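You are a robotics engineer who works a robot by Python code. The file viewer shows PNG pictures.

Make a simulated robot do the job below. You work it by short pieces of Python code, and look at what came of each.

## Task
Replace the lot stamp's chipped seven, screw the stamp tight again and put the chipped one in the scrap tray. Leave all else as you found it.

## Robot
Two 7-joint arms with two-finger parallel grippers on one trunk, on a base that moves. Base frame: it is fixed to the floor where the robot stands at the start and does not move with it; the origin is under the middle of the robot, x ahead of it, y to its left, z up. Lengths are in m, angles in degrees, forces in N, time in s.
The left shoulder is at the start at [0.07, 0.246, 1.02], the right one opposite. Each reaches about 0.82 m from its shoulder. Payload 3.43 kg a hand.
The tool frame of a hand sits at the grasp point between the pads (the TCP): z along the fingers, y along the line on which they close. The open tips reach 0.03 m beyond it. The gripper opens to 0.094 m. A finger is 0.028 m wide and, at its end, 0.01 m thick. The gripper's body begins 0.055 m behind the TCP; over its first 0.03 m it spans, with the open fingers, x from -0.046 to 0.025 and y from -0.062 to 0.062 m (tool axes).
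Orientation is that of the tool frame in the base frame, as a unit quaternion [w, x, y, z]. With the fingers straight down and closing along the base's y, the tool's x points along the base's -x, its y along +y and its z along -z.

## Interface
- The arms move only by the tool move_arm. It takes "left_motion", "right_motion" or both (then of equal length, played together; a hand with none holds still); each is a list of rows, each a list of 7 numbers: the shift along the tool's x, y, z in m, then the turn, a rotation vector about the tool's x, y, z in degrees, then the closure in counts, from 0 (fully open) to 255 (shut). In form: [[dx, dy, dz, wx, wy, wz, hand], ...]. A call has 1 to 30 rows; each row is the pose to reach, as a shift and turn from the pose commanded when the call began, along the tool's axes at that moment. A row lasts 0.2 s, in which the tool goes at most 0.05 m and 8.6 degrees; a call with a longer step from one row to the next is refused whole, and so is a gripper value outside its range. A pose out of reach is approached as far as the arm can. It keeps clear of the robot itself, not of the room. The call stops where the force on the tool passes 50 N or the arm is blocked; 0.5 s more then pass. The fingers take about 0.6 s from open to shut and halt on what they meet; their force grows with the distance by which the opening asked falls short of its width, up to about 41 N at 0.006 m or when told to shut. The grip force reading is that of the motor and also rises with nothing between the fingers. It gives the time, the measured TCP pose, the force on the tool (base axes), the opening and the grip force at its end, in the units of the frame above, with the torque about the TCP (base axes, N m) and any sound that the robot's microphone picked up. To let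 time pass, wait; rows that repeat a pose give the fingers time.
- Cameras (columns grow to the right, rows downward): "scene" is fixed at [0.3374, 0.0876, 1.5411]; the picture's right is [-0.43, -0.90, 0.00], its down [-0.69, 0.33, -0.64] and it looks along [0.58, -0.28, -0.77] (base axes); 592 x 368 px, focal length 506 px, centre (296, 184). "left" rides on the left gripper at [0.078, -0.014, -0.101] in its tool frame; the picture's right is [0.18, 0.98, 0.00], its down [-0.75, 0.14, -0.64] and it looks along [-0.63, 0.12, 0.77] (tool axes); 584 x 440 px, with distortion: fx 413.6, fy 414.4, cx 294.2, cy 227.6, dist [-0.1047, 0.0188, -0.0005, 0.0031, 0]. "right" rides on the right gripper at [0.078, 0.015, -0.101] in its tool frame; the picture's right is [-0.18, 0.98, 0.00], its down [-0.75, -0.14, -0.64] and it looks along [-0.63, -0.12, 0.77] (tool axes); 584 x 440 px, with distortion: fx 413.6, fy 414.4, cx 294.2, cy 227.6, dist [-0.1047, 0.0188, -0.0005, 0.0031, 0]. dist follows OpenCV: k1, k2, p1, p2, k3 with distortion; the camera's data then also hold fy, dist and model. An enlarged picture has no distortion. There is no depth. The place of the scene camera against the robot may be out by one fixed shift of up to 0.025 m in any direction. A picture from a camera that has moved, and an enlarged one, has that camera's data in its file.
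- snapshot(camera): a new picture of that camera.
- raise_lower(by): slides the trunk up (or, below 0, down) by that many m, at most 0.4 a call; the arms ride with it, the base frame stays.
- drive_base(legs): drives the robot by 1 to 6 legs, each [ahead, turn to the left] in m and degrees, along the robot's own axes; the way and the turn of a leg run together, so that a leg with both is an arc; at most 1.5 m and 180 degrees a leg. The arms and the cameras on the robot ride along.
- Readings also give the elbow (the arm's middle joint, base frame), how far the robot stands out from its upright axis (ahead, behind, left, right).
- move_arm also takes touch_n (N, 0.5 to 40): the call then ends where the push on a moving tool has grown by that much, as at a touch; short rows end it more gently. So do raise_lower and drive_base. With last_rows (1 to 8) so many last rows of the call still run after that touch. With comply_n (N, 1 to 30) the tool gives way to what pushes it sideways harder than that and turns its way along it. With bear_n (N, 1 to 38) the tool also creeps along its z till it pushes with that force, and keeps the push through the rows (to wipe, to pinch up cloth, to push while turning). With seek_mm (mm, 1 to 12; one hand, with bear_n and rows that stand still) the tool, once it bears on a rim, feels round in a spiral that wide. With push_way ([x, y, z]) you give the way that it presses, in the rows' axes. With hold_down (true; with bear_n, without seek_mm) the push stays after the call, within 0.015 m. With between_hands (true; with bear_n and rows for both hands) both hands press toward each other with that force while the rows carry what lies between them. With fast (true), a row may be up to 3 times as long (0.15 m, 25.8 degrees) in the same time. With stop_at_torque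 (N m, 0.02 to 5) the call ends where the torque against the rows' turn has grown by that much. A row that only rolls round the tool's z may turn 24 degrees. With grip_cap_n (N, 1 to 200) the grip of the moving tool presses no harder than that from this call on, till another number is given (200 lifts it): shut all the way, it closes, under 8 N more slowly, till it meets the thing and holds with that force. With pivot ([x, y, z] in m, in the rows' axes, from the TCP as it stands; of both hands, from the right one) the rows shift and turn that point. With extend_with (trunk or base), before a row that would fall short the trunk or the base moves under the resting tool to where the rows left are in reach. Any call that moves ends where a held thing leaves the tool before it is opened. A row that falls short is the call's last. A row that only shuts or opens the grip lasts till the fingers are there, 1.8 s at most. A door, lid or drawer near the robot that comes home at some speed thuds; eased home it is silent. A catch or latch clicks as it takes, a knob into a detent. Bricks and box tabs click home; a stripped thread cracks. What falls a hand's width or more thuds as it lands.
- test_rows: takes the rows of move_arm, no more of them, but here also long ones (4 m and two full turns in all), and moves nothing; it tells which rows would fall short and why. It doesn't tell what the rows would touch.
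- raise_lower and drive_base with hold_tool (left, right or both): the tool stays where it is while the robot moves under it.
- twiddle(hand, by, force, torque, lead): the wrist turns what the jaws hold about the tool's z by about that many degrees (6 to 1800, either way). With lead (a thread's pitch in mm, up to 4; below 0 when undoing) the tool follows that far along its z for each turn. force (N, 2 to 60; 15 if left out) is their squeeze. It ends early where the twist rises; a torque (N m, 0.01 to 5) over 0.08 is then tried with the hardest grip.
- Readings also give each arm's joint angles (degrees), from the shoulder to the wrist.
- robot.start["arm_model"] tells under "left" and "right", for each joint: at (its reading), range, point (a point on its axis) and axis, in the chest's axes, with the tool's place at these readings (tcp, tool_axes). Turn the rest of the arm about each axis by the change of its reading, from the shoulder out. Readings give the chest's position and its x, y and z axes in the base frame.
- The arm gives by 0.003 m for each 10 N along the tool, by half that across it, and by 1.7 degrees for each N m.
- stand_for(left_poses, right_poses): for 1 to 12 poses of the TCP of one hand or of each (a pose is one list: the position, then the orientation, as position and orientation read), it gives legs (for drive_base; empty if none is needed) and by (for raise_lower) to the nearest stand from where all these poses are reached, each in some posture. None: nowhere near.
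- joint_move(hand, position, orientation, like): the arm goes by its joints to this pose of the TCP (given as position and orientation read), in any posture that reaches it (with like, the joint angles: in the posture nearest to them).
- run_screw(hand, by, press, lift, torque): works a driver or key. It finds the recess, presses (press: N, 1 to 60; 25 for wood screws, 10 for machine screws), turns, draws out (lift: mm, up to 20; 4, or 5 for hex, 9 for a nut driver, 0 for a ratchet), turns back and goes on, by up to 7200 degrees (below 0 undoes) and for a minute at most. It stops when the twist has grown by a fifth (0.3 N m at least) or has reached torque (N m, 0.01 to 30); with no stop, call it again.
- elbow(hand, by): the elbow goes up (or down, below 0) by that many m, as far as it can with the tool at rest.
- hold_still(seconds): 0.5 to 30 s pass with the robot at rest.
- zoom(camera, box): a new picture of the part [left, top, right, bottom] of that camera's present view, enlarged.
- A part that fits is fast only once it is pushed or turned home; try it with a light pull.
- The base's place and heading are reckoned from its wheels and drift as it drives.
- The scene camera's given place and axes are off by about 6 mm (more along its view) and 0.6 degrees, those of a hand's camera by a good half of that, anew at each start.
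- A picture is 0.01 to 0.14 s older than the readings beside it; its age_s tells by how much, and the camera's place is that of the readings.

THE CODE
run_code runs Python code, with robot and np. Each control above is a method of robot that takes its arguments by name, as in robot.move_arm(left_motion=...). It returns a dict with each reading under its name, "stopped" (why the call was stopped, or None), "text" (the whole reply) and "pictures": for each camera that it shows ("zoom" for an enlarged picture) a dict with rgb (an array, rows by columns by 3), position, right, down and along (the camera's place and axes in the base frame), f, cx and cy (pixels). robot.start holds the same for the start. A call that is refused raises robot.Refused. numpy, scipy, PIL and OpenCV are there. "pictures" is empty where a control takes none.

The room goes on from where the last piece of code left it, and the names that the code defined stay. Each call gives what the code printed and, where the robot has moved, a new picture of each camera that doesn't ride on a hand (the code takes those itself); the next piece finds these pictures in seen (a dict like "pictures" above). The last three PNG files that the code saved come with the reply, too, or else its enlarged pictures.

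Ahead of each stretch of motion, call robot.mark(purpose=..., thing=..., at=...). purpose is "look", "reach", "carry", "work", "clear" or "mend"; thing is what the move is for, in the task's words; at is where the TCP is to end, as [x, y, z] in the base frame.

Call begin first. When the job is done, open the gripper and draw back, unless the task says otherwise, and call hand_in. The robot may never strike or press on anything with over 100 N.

Request:
begin()

```text
The code runs in /workdir/runs/start0.
t: 0.0
left_position: [0.5552, 0.1885, 1.0214]
left_orientation: [0.001, 0.0, 1.0, 0.0]
left_contact_force: [0.2, -0.5, -0.3]
left_wrist_torque: [0.01, 0.01, 0.03]
left_finger_gap: 0.094
left_grasp_force: 0.0
left_joint angles: [152.8, 0.8, 10.5, 77.5, 21.2, -90.5, 37.2]
left_elbow: [0.2307, 0.2439, 1.2658]
right_position: [0.4024, -0.1342, 1.0702]
right_orientation: [0.0, 0.0, 1.0, 0.0]
right_contact_force: [-0.7, 0.2, -0.4]
right_wrist_torque: [0.02, 0.03, -0.02]
right_finger_gap: 0.0941
right_grasp_force: 0.1
right_joint angles: [150.2, 37.7, 61.9, 105.9, 99.6, 112.4, -159.6]
right_elbow: [0.2042, -0.4021, 1.2221]
trunk travel left (down, up): [-0.6, 0.24]
robot x, y, heading: [-0.0046, 0.0019, -0.1]
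stands out: [0.614, 0.272, 0.309, 0.478]
chest position: [0.0009, 0.0017, 1.0202]
chest axes: [[1.0, 0.0, -0.0001], [0.0, 1.0, 0.0], [0.0001, 0.0, 1.0]]
at 0 s; pictures: scene
```

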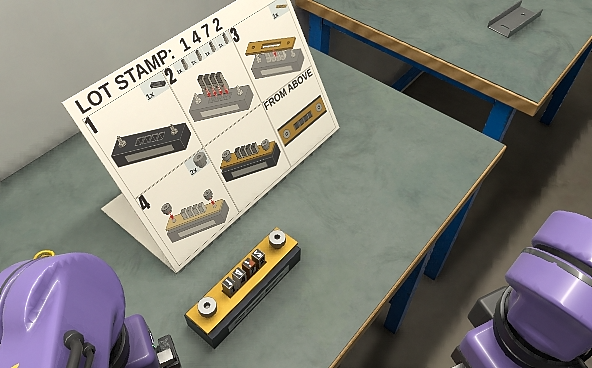

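```python
from PIL import Image
import json
print(robot.start.keys())
def save(p,name,scale=1):
    im=Image.fromarray(p['rgb'])
    if scale!=1: im=im.resize((int(im.width*scale),int(im.height*scale)),Image.LANCZOS)
    im.save(name)
z=robot.zoom(camera='scene',box=[50,0,350,280]); save(z['pictures']['zoom'],'a.png'); print(z['pictures']['zoom']['rgb'].shape)
l=robot.snapshot(camera='left'); save(l['pictures']['left'],'b.png')
r=robot.snapshot(camera='right'); save(r['pictures']['right'],'c.png')
print({k:v for k,v in l['pictures']['left'].items() if k!='rgb'})
print({k:v for k,v in robot.start['pictures']['scene'].items() if k!='rgb'})
print(robot.start['arm_model'])
```

```text
dict_keys(['stopped', 'text', 't', 'left_position', 'left_orientation', 'left_contact_force', 'left_wrist_torque', 'left_finger_gap', 'left_grasp_force', 'left_joint angles', 'left_elbow', 'right_position', 'right_orientation', 'right_contact_force', 'right_wrist_torque', 'right_finger_gap', 'right_grasp_force', 'right_joint angles', 'right_elbow', 'trunk travel left (down, up)', 'robot x, y, heading', 'stands out', 'chest position', 'chest axes', 'pictures', 'arm_model'])
(368, 592, 3)
{'position': array([0.477 , 0.1736, 1.1227]), 'right': array([-0.1846,  0.9828,  0.0017]), 'down': array([0.7536, 0.1404, 0.6421]), 'along': array([ 0.6308,  0.1198, -0.7666]), 'f': 413.6, 'cx': 294.2, 'cy': 227.6, 'fy': 414.4, 'dist': array([-0.1047,  0.0188, -0.0005,  0.0031,  0.    ]), 'model': 'radial', 'age_s': 0.108}
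{'position': array([0.3374, 0.0876, 1.5411]), 'right': array([-0.4311, -0.9023,  0.    ]), 'down': array([-0.6944,  0.3318, -0.6385]), 'along': array([ 0.5761, -0.2752, -0.7696]), 'f': 505.5, 'cx': 296.0, 'cy': 184.0, 'age_s': 0.091}
{'left': {'at': [152.82, 0.77, 10.48, 77.46, 21.18, -90.53, 37.15], 'range': [[-66.0, 170.0], [-23.0, 147.0], [-147.0, 147.0], [2.0, 144.0], [-164.0, 164.0], [-164.0, 164.0], [-172.0, 172.0]], 'point': [[0.0699, 0.1771, 0.0001], [0.0699, 0.2463, 0.0001], [0.1095, 0.2475, 0.0773], [0.228, 0.2448, 0.2444], [0.3377, 0.2277, 0.247], [0.5548, 0.188, 0.1917], [0.5548, 0.188, 0.1367]], 'axis': [[0.0, -1.0, 0.0], [-0.8897, 0.0, 0.4566], [-0.4566, -0.0134, -0.8896], [0.1558, 0.9832, -0.0948], [-0.9542, 0.1746, 0.2431], [-0.5231, -0.6901, 0.5001], [-0.0001, 0.0, 1.0]], 'slides': [False, False, False, False, False, False, False], 'tcp': [0.5548, 0.188, 0.0017], 'tool_axes': [[-1.0, 0.0001, -0.0001], [0.0001, 1.0, 0.0], [0.0001, 0.0, -1.0]]}, 'right': {'at': [150.17, 37.69, 61.91, 105.93, 99.62, 112.43, -159.6], 'range': [[-66.0, 170.0], [-23.0, 147.0], [-147.0, 147.0], [2.0, 144.0], [-164.0, 164.0], [-164.0, 164.0], [-172.0, 172.0]], 'point': [[0.0699, -0.177, 0.0001], [0.0699, -0.2462, 0.0001], [0.104, -0.2994, 0.0597], [0.2039, -0.4026, 0.2058], [0.2787, -0.3245, 0.2312], [0.4022, -0.1337, 0.2395], [0.4022, -0.1337, 0.1845]], 'axis': [[0.0, -1.0, 0.0], [0.8676, 0.0, -0.4973], [0.3935, -0.6114, 0.6865], [-0.6222, 0.3726, 0.6885], [0.5428, 0.8391, 0.0365], [-0.3002, 0.812, -0.5005], [0.001, 0.0, -1.0]], 'slides': [False, False, False, False, False, False, False], 'tcp': [0.4023, -0.1337, 0.0495], 'tool_axes': [[-1.0, 0.0014, -0.001], [0.0014, 1.0, 0.0], [0.001, 0.0, -1.0]]}}
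at 0 s; pictures: a.png, b.png, c.png
```

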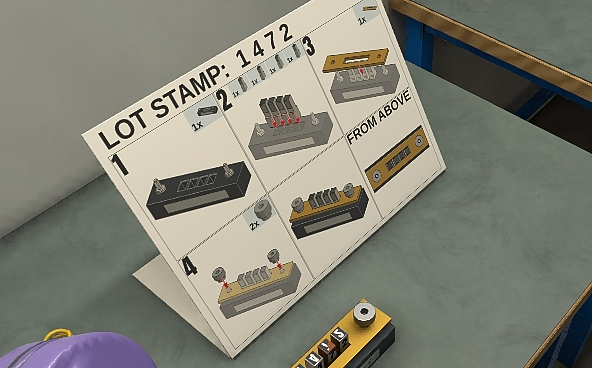

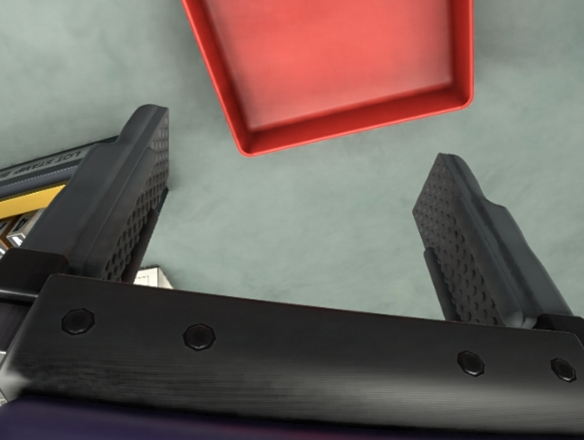

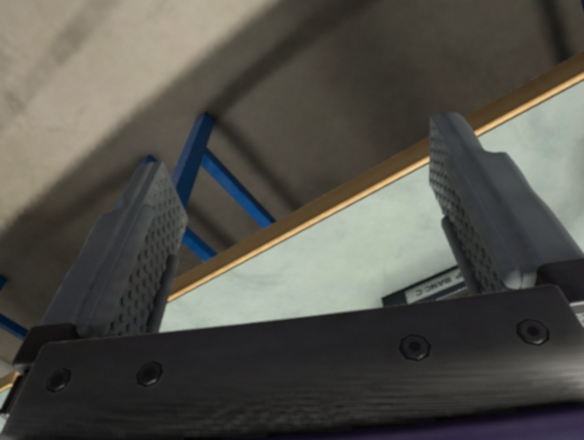

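```python
z=robot.zoom(camera='scene',box=[170,215,320,355]); save(z['pictures']['zoom'],'a.png',2); print({k:v for k,v in z['pictures']['zoom'].items() if k!='rgb'})
Zstamp=z['pictures']['zoom']
z=robot.zoom(camera='scene',box=[210,0,350,180]); save(z['pictures']['zoom'],'b.png',2)
z=robot.zoom(camera='scene',box=[80,30,260,270]); save(z['pictures']['zoom'],'c.png',2)
```

```text
{'position': array([0.3374, 0.0876, 1.5411]), 'right': array([-0.4311, -0.9023,  0.    ]), 'down': array([-0.6944,  0.3318, -0.6385]), 'along': array([ 0.5761, -0.2752, -0.7696]), 'f': 1328.8, 'cx': 430.1, 'cy': -81.5, 'age_s': 0.091}
at 0 s; pictures: a.png, b.png, c.png
```

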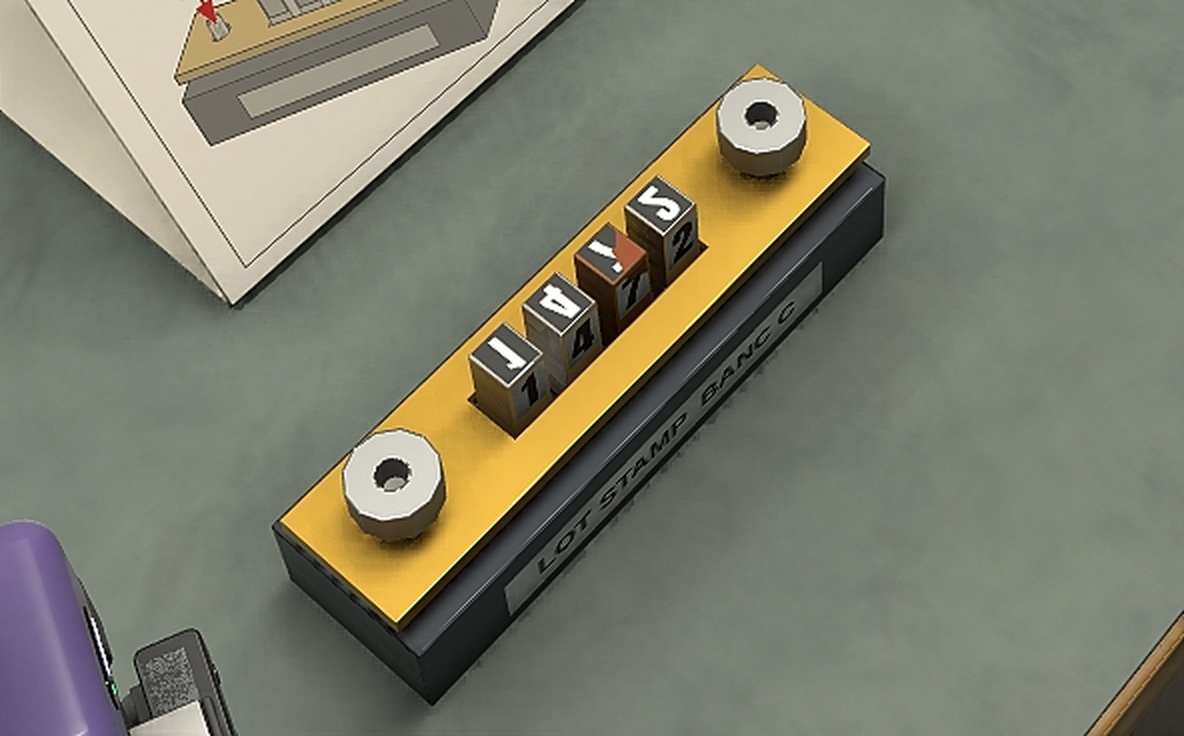

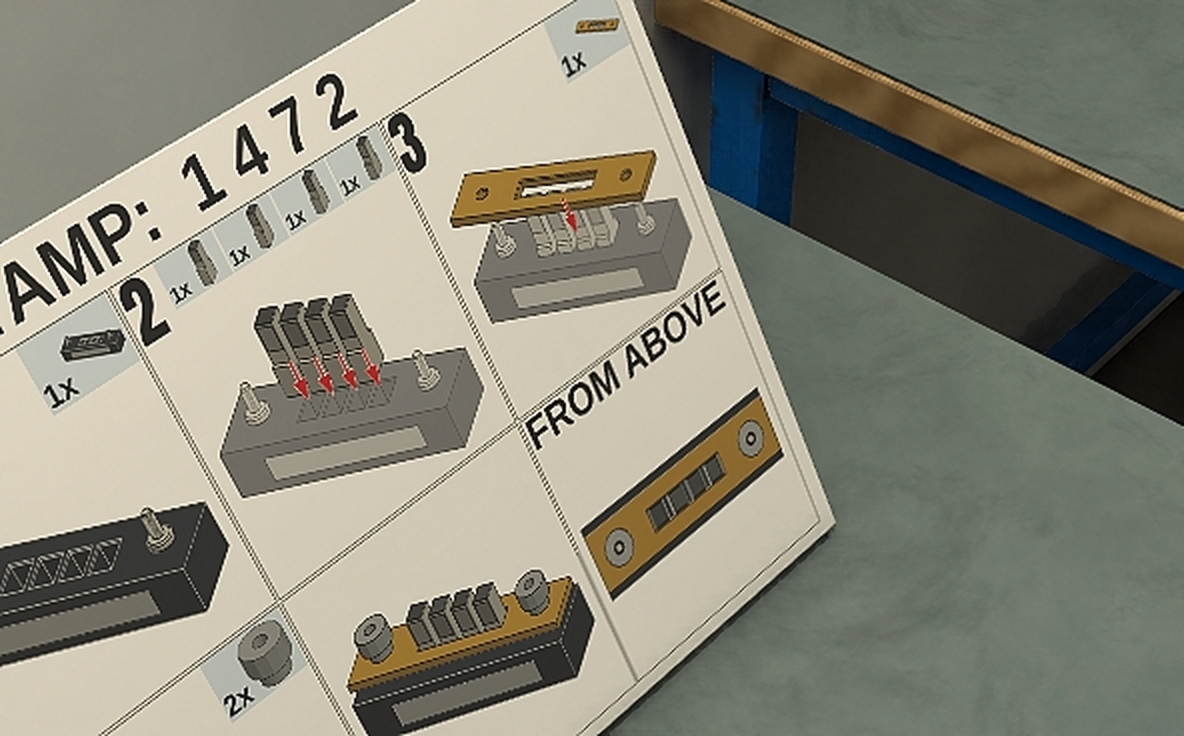

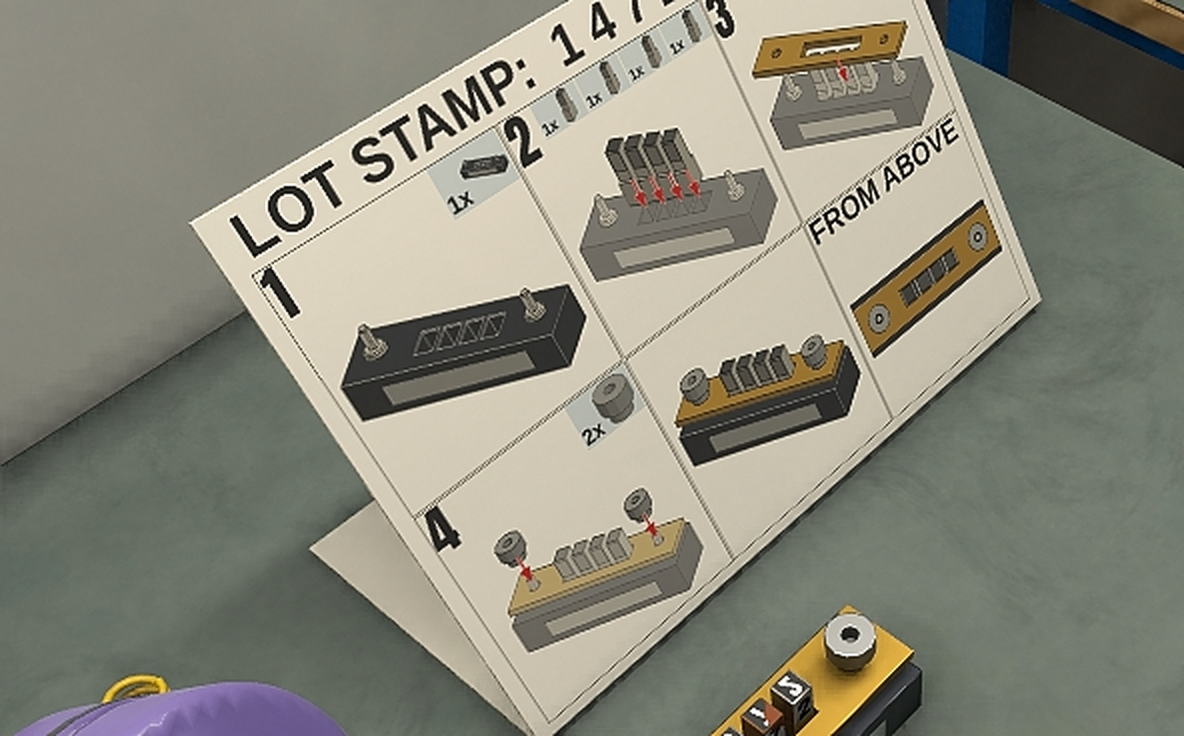

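```python
z=robot.zoom(camera='scene',box=[110,300,220,368]); save(z['pictures']['zoom'],'a.png',2)
z=robot.zoom(camera='scene',box=[175,60,265,130]); save(z['pictures']['zoom'],'b.png',2)
z=robot.zoom(camera='left',box=[0,100,220,330]); save(z['pictures']['zoom'],'c.png',2)
```

```text
at 0 s; pictures: a.png, b.png, c.png
```

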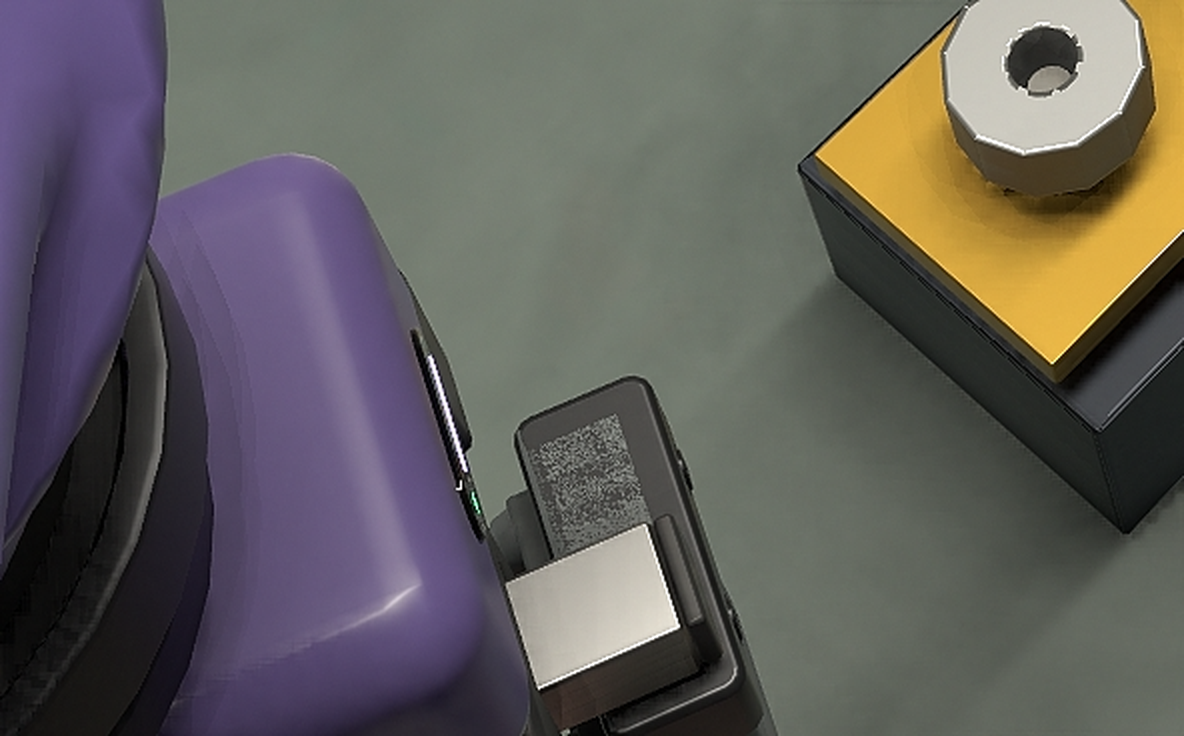

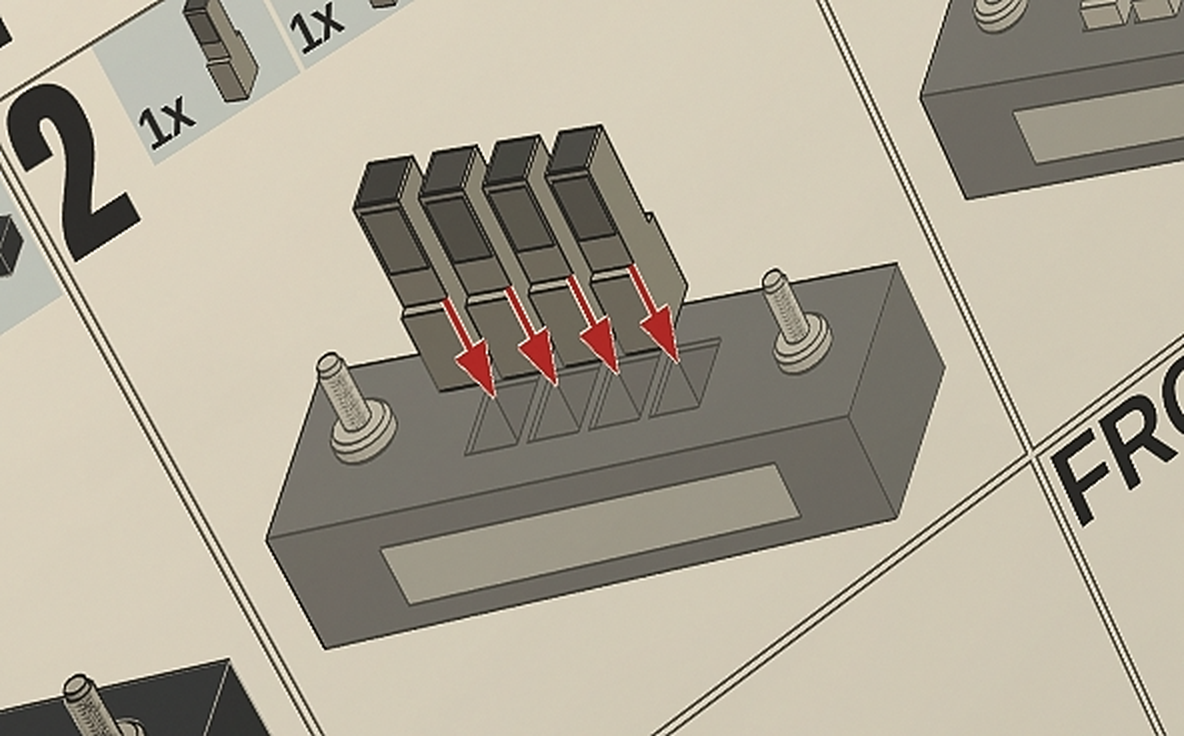

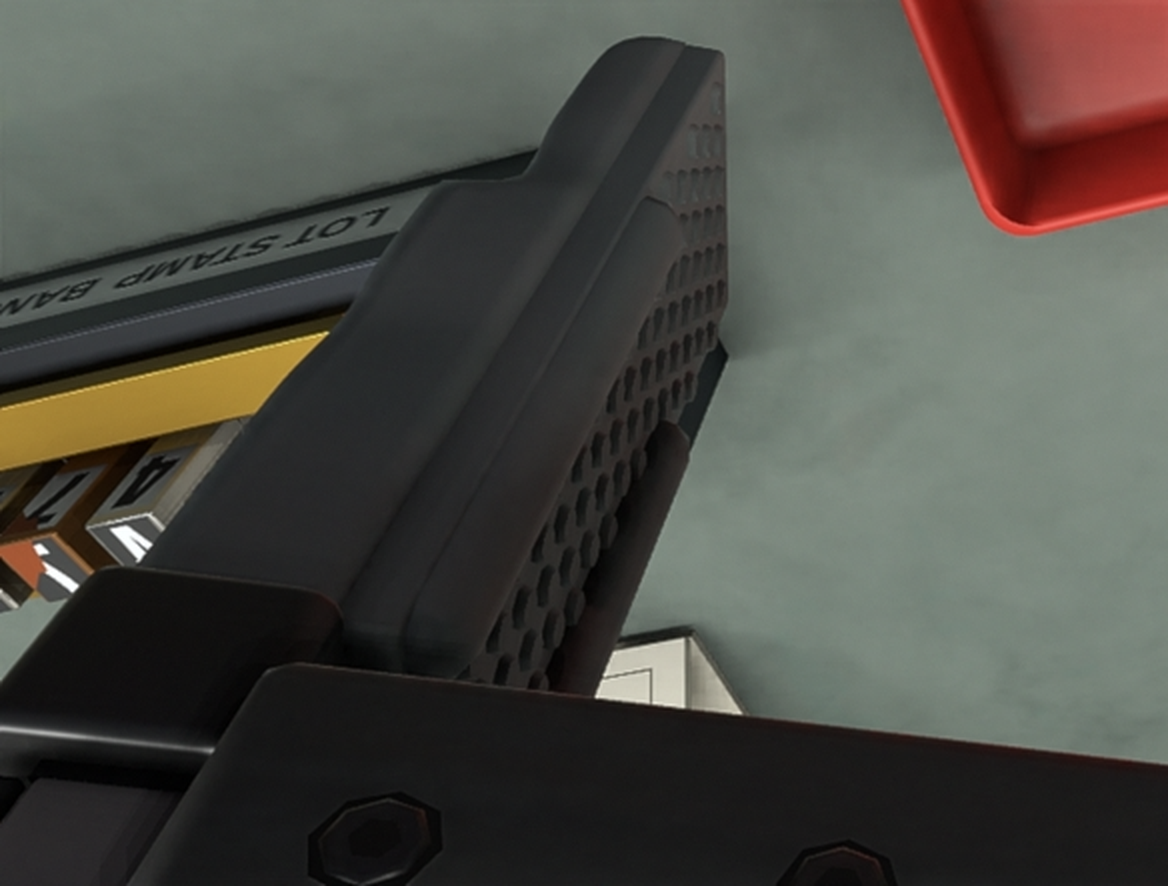

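```python
import cv2
from scipy.spatial.transform import Rotation as Rot
from scipy.optimize import least_squares
def ray(p,u,v):
    if 'dist' in p and p.get('dist') is not None and np.any(p['dist']):
        K=np.array([[p['f'],0,p['cx']],[0,p['fy'],p['cy']],[0,0,1.]])
        x,y=cv2.undistortPoints(np.array([[[u,v]]],float),K,np.array(p['dist'],float))[0,0]
    else:
        x=(u-p['cx'])/p['f']; y=(v-p['cy'])/p.get('fy',p['f'])
    d=x*p['right']+y*p['down']+p['along']
    return np.array(p['position']),d/np.linalg.norm(d)
def onz(p,u,v,z):
    o,d=ray(p,u,v); return o+d*(z-o[2])/d[2]
def tri(rs):
    A=np.zeros((3,3));b=np.zeros(3)
    for o,d in rs:
        M=np.eye(3)-np.outer(d,d);A+=M;b+=M@o
    X=np.linalg.solve(A,b)
    return X,[float(np.linalg.norm(np.cross(X-o,d))) for o,d in rs]
def proj(p,X):
    X=np.atleast_2d(X)-p['position']
    c=np.stack([X@p['right'],X@p['down'],X@p['along']],1)
    x=c[:,0]/c[:,2];y=c[:,1]/c[:,2]
    if 'dist' in p and p.get('dist') is not None:
        k1,k2,p1,p2,k3=p['dist'];r2=x*x+y*y;s=1+k1*r2+k2*r2**2+k3*r2**3
        x,y=x*s+2*p1*x*y+p2*(r2+2*x*x), y*s+p1*(r2+2*y*y)+2*p2*x*y
    return np.stack([x*p['f']+p['cx'],y*p.get('fy',p['f'])+p['cy']],1)
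np.set_printoptions(precision=4,suppress=True)
ZL=z['pictures']['zoom']
print({k:v for k,v in ZL.items() if k!='rgb'})
S0=robot.start['pictures']['scene']; L0=l['pictures']['left']; R0=r['pictures']['right']
# seven: front-left top corner
print(tri([ray(Zstamp,610/2,284/2),ray(ZL,57/2,533/2)]))
# four: front-left top corner
print(tri([ray(Zstamp,562/2,335/2),ray(ZL,152/2,514/2)]))
# sheet's corner
print(tri([ray(Zstamp,232/2,305/2),ray(ZL,691/2,630/2)]))
# stamp back-left bottom corner
print(tri([ray(Zstamp,291/2,578/2),ray(ZL,727/2,355/2)]))
z=robot.zoom(camera='right',box=[350,230,500,330]); save(z['pictures']['zoom'],'a.png',2); ZR=z['pictures']['zoom']
```

```text
{'position': array([0.477 , 0.1736, 1.1227]), 'right': array([-0.1846,  0.9828,  0.0017]), 'down': array([0.7536, 0.1404, 0.6421]), 'along': array([ 0.6308,  0.1198, -0.7666]), 'f': 744.4, 'cx': 592.9, 'cy': 245.6, 'age_s': 0.108}
(array([ 0.7037, -0.0083,  0.9043]), [0.0034856566912965926, 0.0034856566912964838])
(array([0.6963, 0.0095, 0.9025]), [0.004135738830428959, 0.004135738830428916])
(array([0.7902, 0.0891, 0.8281]), [0.005260145842992909, 0.00526014584299281])
(array([0.7048, 0.0982, 0.814 ]), [0.0037312051618178656, 0.003731205161817584])
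at 0 s; pictures: a.png
```

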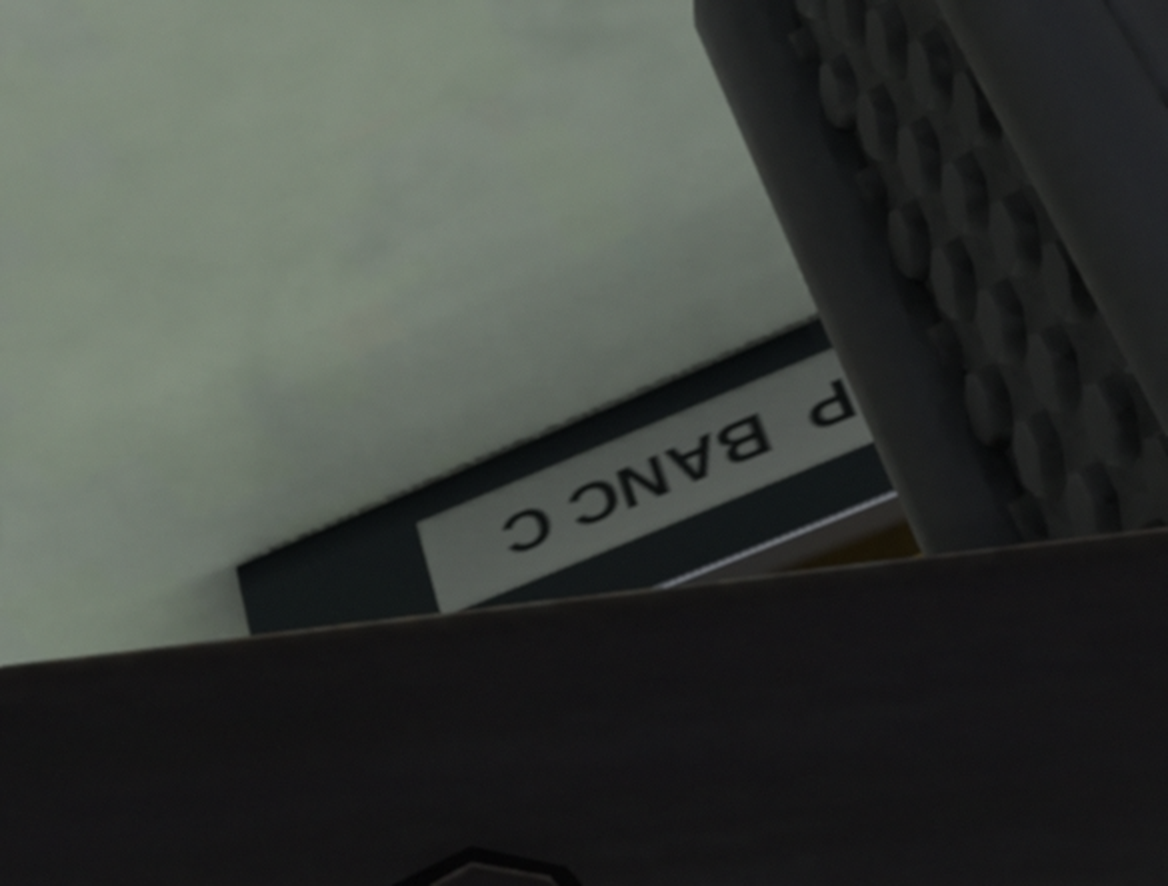

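```python
for a,b,c in [((80,293),(738,440),(712,388)),((130,282),(833,403),(678,430))]:
    X,e=tri([ray(ZL,a[0]/2,a[1]/2),ray(ZR,b[0]/2,b[1]/2)]);print(X,e, proj(Zstamp,X)*2,c)
    print(tri([ray(Zstamp,c[0]/2,c[1]/2),ray(ZR,b[0]/2,b[1]/2)]))
print(tri([ray(Zstamp,884/2,236/2),ray(ZR,238/2,567/2)]))
zt=0.82
for n,(u,v) in dict(fl=(432,705),bl=(291,578),fr=(884,236),sheet=(232,305)).items(): print(n,onz(Zstamp,u/2,v/2,zt))
for n,(u,v) in dict(tray1=(245,155),tray2=(472,108),tray3=(183,0),tray4=(475,0)).items(): print(n,onz(L0,u,v,zt+.025))
for n,(u,v) in dict(c1=(505,146),c2=(332,366),c3=(340,128),c4=(0,180),top1=(62,101),top2=(270,0)).items(): print(n,onz(S0,u,v,zt))
```

```text
[ 0.6795 -0.0169  0.8649] [0.0007218211948497179, 0.0007218211948497749] [[670.7488 404.9477]] (712, 388)
(array([ 0.6695, -0.0238,  0.8781]), [0.00419200368757525, 0.004192003687575415])
[ 0.673  -0.0047  0.8666] [0.00020928585154649627, 0.00020928585154632727] [[639.0349 438.5831]] (678, 430)
(array([ 0.6622, -0.0111,  0.879 ]), [0.0030990545724697807, 0.0030990545724697955])
(array([ 0.7014, -0.0917,  0.8629]), [0.004012183570706768, 0.004012183570706858])
fl [0.6461 0.0718 0.82  ]
bl [0.6987 0.0956 0.82  ]
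fr [ 0.7273 -0.1069  0.82  ]
sheet [0.7917 0.0848 0.82  ]
tray1 [0.6412 0.1665 0.845 ]
tray2 [0.5719 0.322  0.845 ]
tray3 [0.5386 0.1155 0.845 ]
tray4 [0.5044 0.293  0.845 ]
c1 [ 0.7871 -0.5851  0.82  ]
c2 [ 0.5505 -0.0711  0.82  ]
c3 [ 0.9725 -0.3153  0.82  ]
c4 [1.124  0.3239 0.82  ]
top1 [1.3025 0.1831 0.82  ]
top2 [ 1.4798 -0.3816  0.82  ]
at 0 s; pictures: none, as the robot has not moved
```

```python
def topdown(p,z,x0,x1,y0,y1,res):
    xs=np.arange(x1,x0,-res);ys=np.arange(y1,y0,-res)
    XX,YY=np.meshgrid(xs,ys,indexing='ij')
    P=np.stack([XX.ravel(),YY.ravel(),np.full(XX.size,z)],1)
    uv=proj(p,P).astype(np.float32)
    c=(P-p['position']);d=c@p['along'];rr=np.linalg.norm(c,axis=1)
    uv[d/rr<0.6]=-100
    return cv2.remap(p['rgb'],uv[:,0].reshape(XX.shape),uv[:,1].reshape(XX.shape),cv2.INTER_LINEAR)
ims=[topdown(p,0.85,0.2,1.3,-0.6,0.8,0.0025) for p in (S0,L0,R0)]
im=np.concatenate([ims[0],np.maximum(ims[1],ims[2])],1).copy()
for k in range(2):
  for x in np.arange(0.2,1.31,0.1):
    v=int((1.3-x)/0.0025); cv2.line(im,(0,v),(im.shape[1],v),(0,255,255),1); cv2.putText(im,'%.1f'%x,(k*560,v-2),0,0.4,(255,255,0))
  for y in np.arange(-0.6,0.81,0.2):
    u=int((0.8-y)/0.0025)+k*560; cv2.line(im,(u,0),(u,440),(0,255,255),1); cv2.putText(im,'%.1f'%y,(u,12),0,0.4,(255,255,0))
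Image.fromarray(im).save('a.png')
for u,v in [(432,277),(391,331)]: print('leg foot',onz(S0,u,v,0))
print(robot.stand_for(left_poses=[[0.68,0.07,0.91,0,0,1,0],[0.55,0.22,0.9,0,0,1,0]],right_poses=[[0.74,-0.07,0.91,0,0,1,0]])['text'])
```

```text
leg foot [ 0.9148 -0.7062  0.    ]
leg foot [ 0.8103 -0.4743  0.    ]
legs: [[0.225, 0.0]]
by: 0.0
at 0 s; pictures: scene, a.png
```

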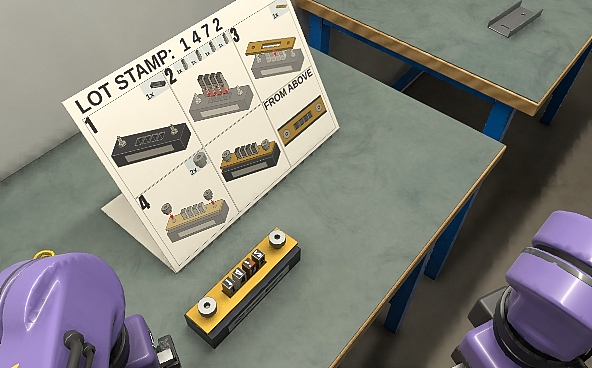

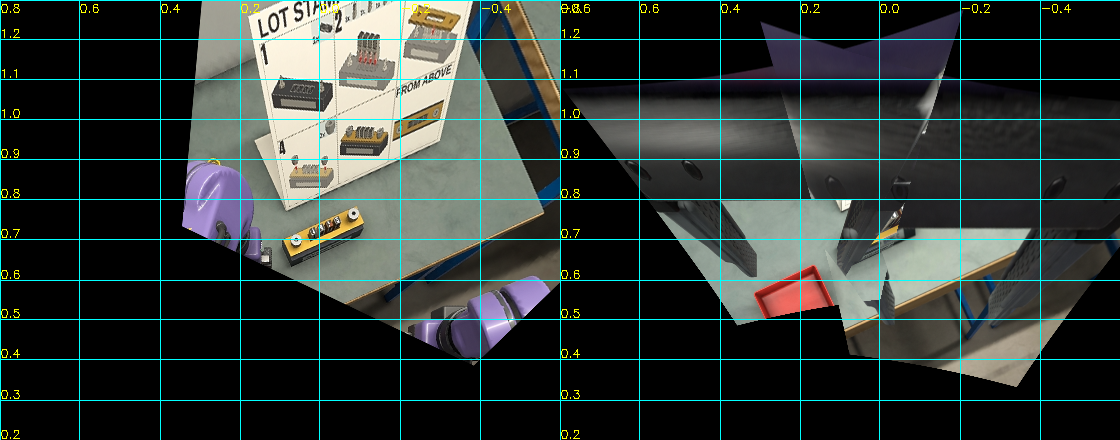

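```python
ST={'last':robot.start}
def upd(r):
    if 'left_position' in r: ST['last']=r
    return r
def pose(h):
    r=ST['last'];q=r[h+'_orientation']
    return np.array(r[h+'_position'],float),Rot.from_quat([q[1],q[2],q[3],q[0]])
def quat(R):
    q=R.as_quat();return [float(q[3]),float(q[0]),float(q[1]),float(q[2])]
DOWN=Rot.from_quat([0,1,0,0])
def Rz(a): return Rot.from_euler('z',a,degrees=True)
def down(yaw,pitch=0,roll=0):
    # pitch>0: fingers lean ahead (tips further ahead than the wrist)
    return Rz(yaw)*Rot.from_euler('x',roll,degrees=True)*Rot.from_euler('y',-pitch,degrees=True)*DOWN
GR={'left':0,'right':0}
def cnt(w): return int(round(np.clip(255*(1-w/0.094),0,255)))
def plan(h,wps,step=0.035,astep=7.0,n=None,g=None,ease=True):
    # wps: list of (pos,Rot); smooth path through them
    p0,R0=pose(h)
    P=[p0]+[np.array(w[0],float) for w in wps];Rs=[R0]+[w[1] if w[1] is not None else None for w in wps]
    for i in range(1,len(Rs)):
        if Rs[i] is None: Rs[i]=Rs[i-1]
    L=[max(np.linalg.norm(P[i+1]-P[i])/step,np.degrees((Rs[i].inv()*Rs[i+1]).magnitude())/astep,1e-6) for i in range(len(P)-1)]
    cum=np.concatenate([[0],np.cumsum(L)])
    N=n or int(max(1,np.ceil(cum[-1]*(1.15 if ease else 1))))
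    rows=[];g0=GR[h];g1=g0 if g is None else g
    for k in range(1,N+1):
        s=k/N
        if ease and N>3: s=0.6*s+0.4*(3*s*s-2*s**3)
        t=s*cum[-1];i=min(np.searchsorted(cum,t,side='right')-1,len(L)-1);f=(t-cum[i])/L[i]
        p=P[i]+f*(P[i+1]-P[i]);R=Rs[i]*Rot.from_rotvec(f*(Rs[i].inv()*Rs[i+1]).as_rotvec())
        rows.append([*map(float,R0.inv().apply(p-p0)),*map(float,np.degrees((R0.inv()*R).as_rotvec())),int(g1)])
    return rows
def brief(r,hs=('left','right')):
    print('t',r.get('t'),'stopped',r.get('stopped'))
    for h in hs:
        p,R=pose(h)
        e=(R*DOWN.inv()).as_euler('ZXY',degrees=True)
        print(h,p,'yaw,roll,pitch',np.round([e[0],e[1],-e[2]],1),'F',r[h+'_contact_force'],'T',r[h+'_wrist_torque'],'gap',r[h+'_finger_gap'],'gf',r[h+'_grasp_force'],'q',r[h+'_joint angles'])
    keys=set(k for k in robot.start.keys())
    for ln in r['text'].split('\n'):
        if ln.split(':')[0] not in keys: print('  >',ln)
def go(h,wps,g=None,step=0.035,astep=7.0,n=None,ease=True,hold=0,**kw):
    rows=plan(h,wps,step,astep,n,g,ease)
    rows+= [rows[-1]]*hold
    r=upd(robot.move_arm(**{h+'_motion':rows},**kw))
    if g is not None: GR[h]=g
    brief(r,(h,));return r
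def snap(c,name=None,scale=2,flip=True):
    p=robot.snapshot(camera=c)['pictures'][c]
    if name: save(p,name,scale)
    return p
def zoom(c,box,name=None,scale=2):
    p=robot.zoom(camera=c,box=[int(b) for b in box])['pictures']['zoom']
    if name: save(p,name,scale)
    return p
tp=[0.41,0.29,1.12]
rows=plan('left',[(tp,down(28))])
print(robot.test_rows(left_motion=rows)['text'])
robot.mark(purpose='look',thing='spare seven',at=tp)
r=go('left',[(tp,down(28))])
L1=snap('left','a.png')
```

```text
every row is in reach
t 2.1 stopped None
left [0.4103 0.2906 1.1201] yaw,roll,pitch [27.8 -0.1 -0.2] F [0.1, -0.3, 0.0] T [0.0, 0.0, 0.01] gap 0.094 gf 0.1 q [170.1, 48.0, 38.6, 99.6, 1.6, -127.7, 106.5]
  > left joints allow a turn about the tool's z of: [320.0, -60.0]
at 2 s; pictures: scene, a.png
```

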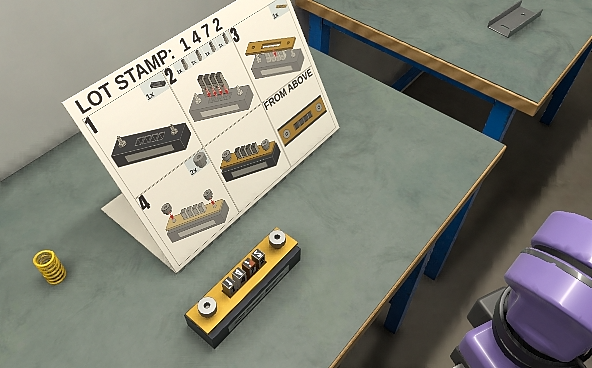

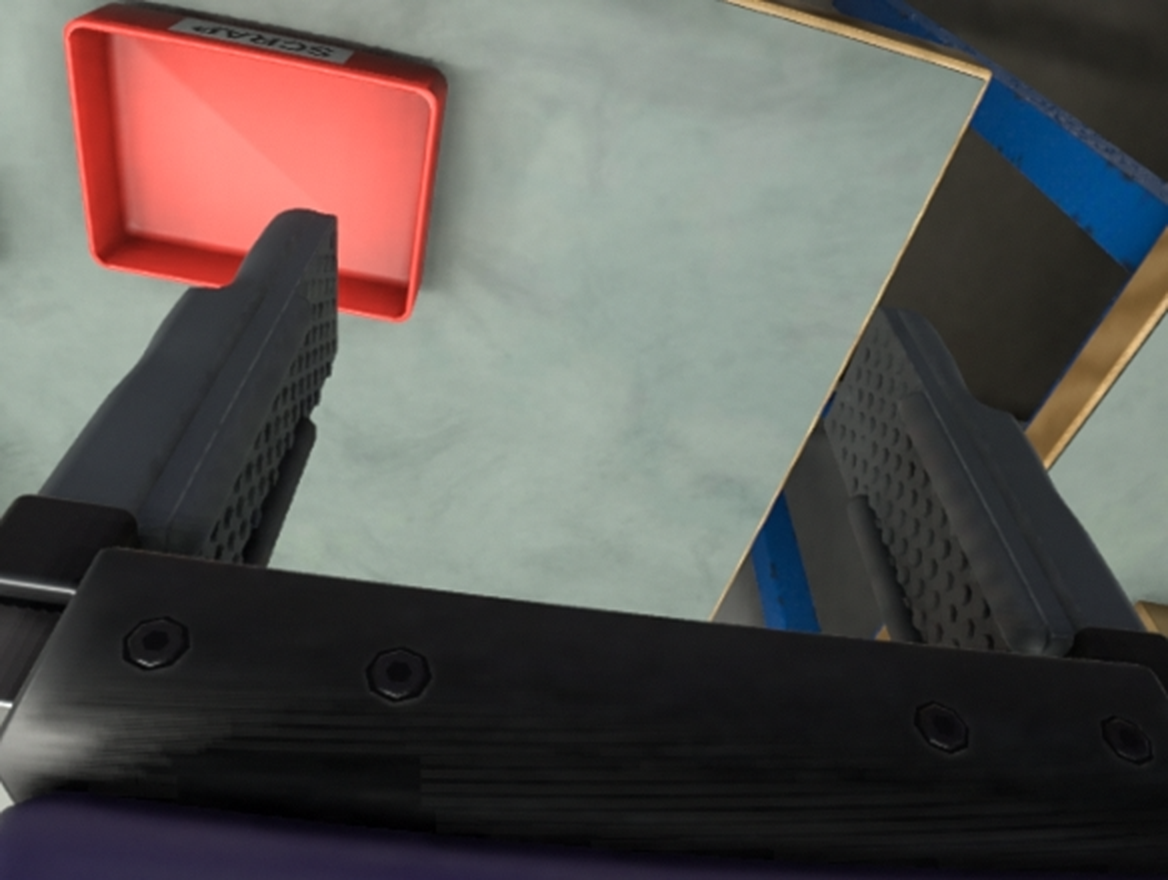

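```python
zoom('scene',[400,0,592,130],'a.png')
zoom('scene',[0,130,200,300],'b.png')
zoom('scene',[330,130,540,368],'c.png')
for n,(u,v) in dict(corner=(495,36),e=(358,308),nb=(523,233),nb2=(584,115)).items(): print(n,onz(L1,u,v,0.85))
for n,(u,v) in dict(c1=(505,146),nb=(539,104),nb2=(296,0),nb3=(592,32),ch=(514,22),spring=(56,276),back=(0,180),back2=(82,133)).items(): print(n,onz(S0,u,v,0.85))
```

```text
corner [0.3118 0.4353 0.85  ]
e [0.6496 0.594  0.85  ]
nb [0.4244 0.6563 0.85  ]
nb2 [0.297  0.5686 0.85  ]
c1 [ 0.7684 -0.5571  0.85  ]
nb [ 0.8323 -0.6995  0.85  ]
nb2 [ 1.4037 -0.4218  0.85  ]
nb3 [ 0.9745 -0.9932  0.85  ]
ch [ 1.0869 -0.8551  0.85  ]
spring [0.848  0.2542 0.85  ]
back [1.0913 0.3141 0.85  ]
back2 [1.1495 0.1594 0.85  ]
at 2 s; pictures: a.png, b.png, c.png
```

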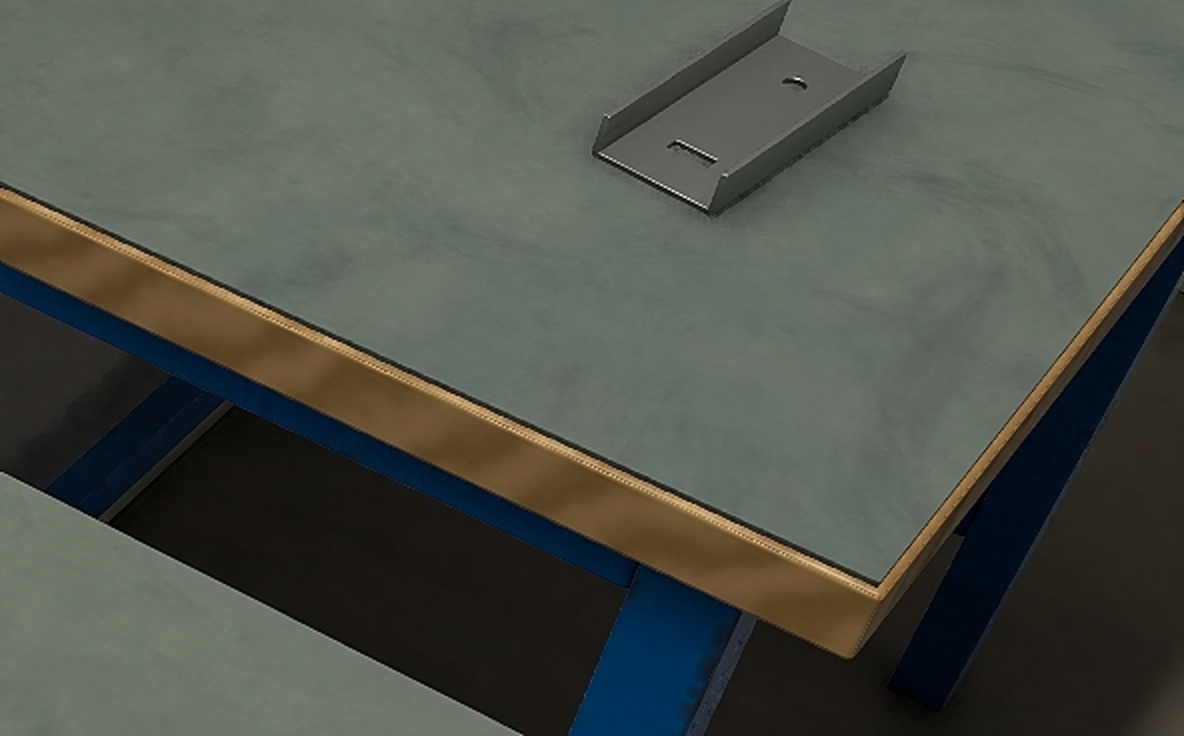

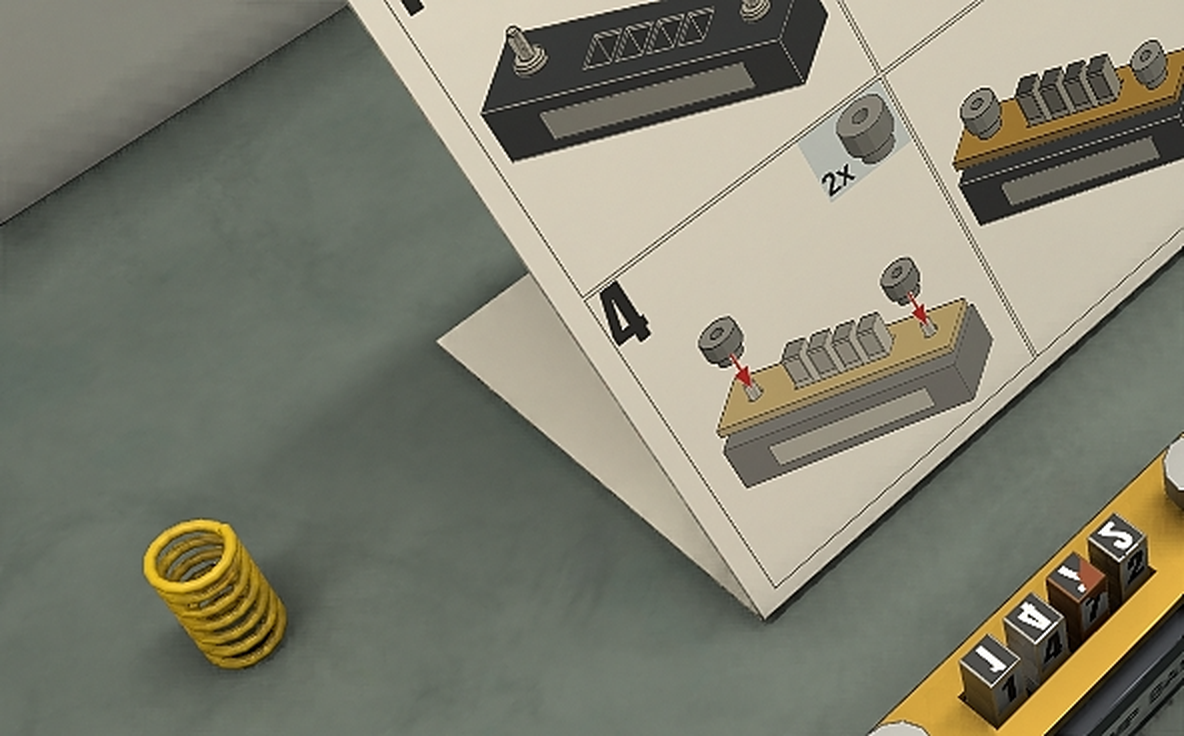

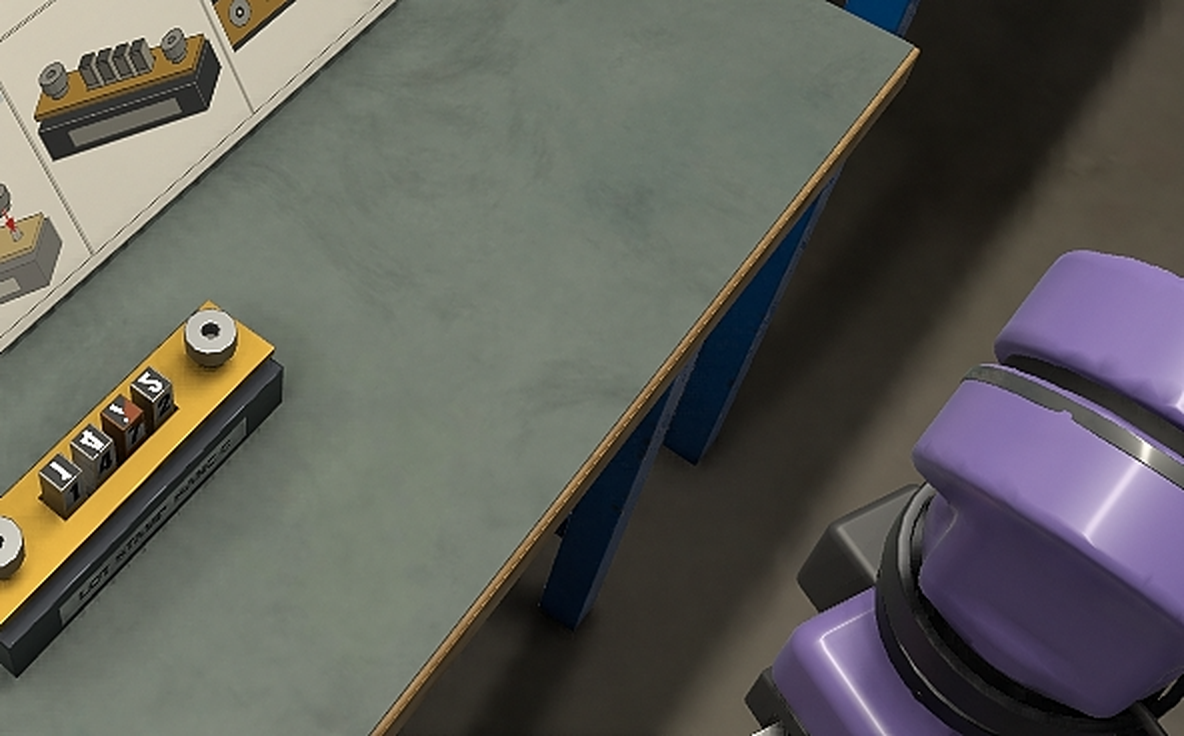

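```python
S1=seen['scene']
mask=np.zeros((440,584),np.uint8)
cv2.fillPoly(mask,[np.array([(0,0),(584,0),(584,300),(567,300),(510,210),(450,152),(437,152),(410,212),(445,320),(135,285),(170,190),(170,104),(140,102),(115,138),(90,145),(20,245),(0,250)])],255)
def masked(p,m):
    q=dict(p);q['rgb']=p['rgb']*(m[...,None]>0);return q
ims=[topdown(p,0.85,0.1,1.3,-0.7,0.9,0.002) for p in (S1,masked(L0,mask),masked(L1,mask))]
im=ims[0].copy()
for k in ims[1:]:
    m=k.sum(2)>30; im[m]=k[m]
for x in np.arange(0.1,1.31,0.1):
    v=int((1.3-x)/0.002); cv2.line(im,(0,v),(im.shape[1],v),(0,155,155),1); cv2.putText(im,'%.1f'%x,(0,v-2),0,0.4,(255,255,0))
for y in np.arange(-0.6,0.81,0.2):
    u=int((0.9-y)/0.002); cv2.line(im,(u,0),(u,600),(0,155,155),1); cv2.putText(im,'%.1f'%y,(u,12),0,0.4,(255,255,0))
Image.fromarray(im).resize((1200,900)).save('a.png')
zoom('left',[400,60,584,340],'b.png')
```

```text
at 2 s; pictures: a.png, b.png
```

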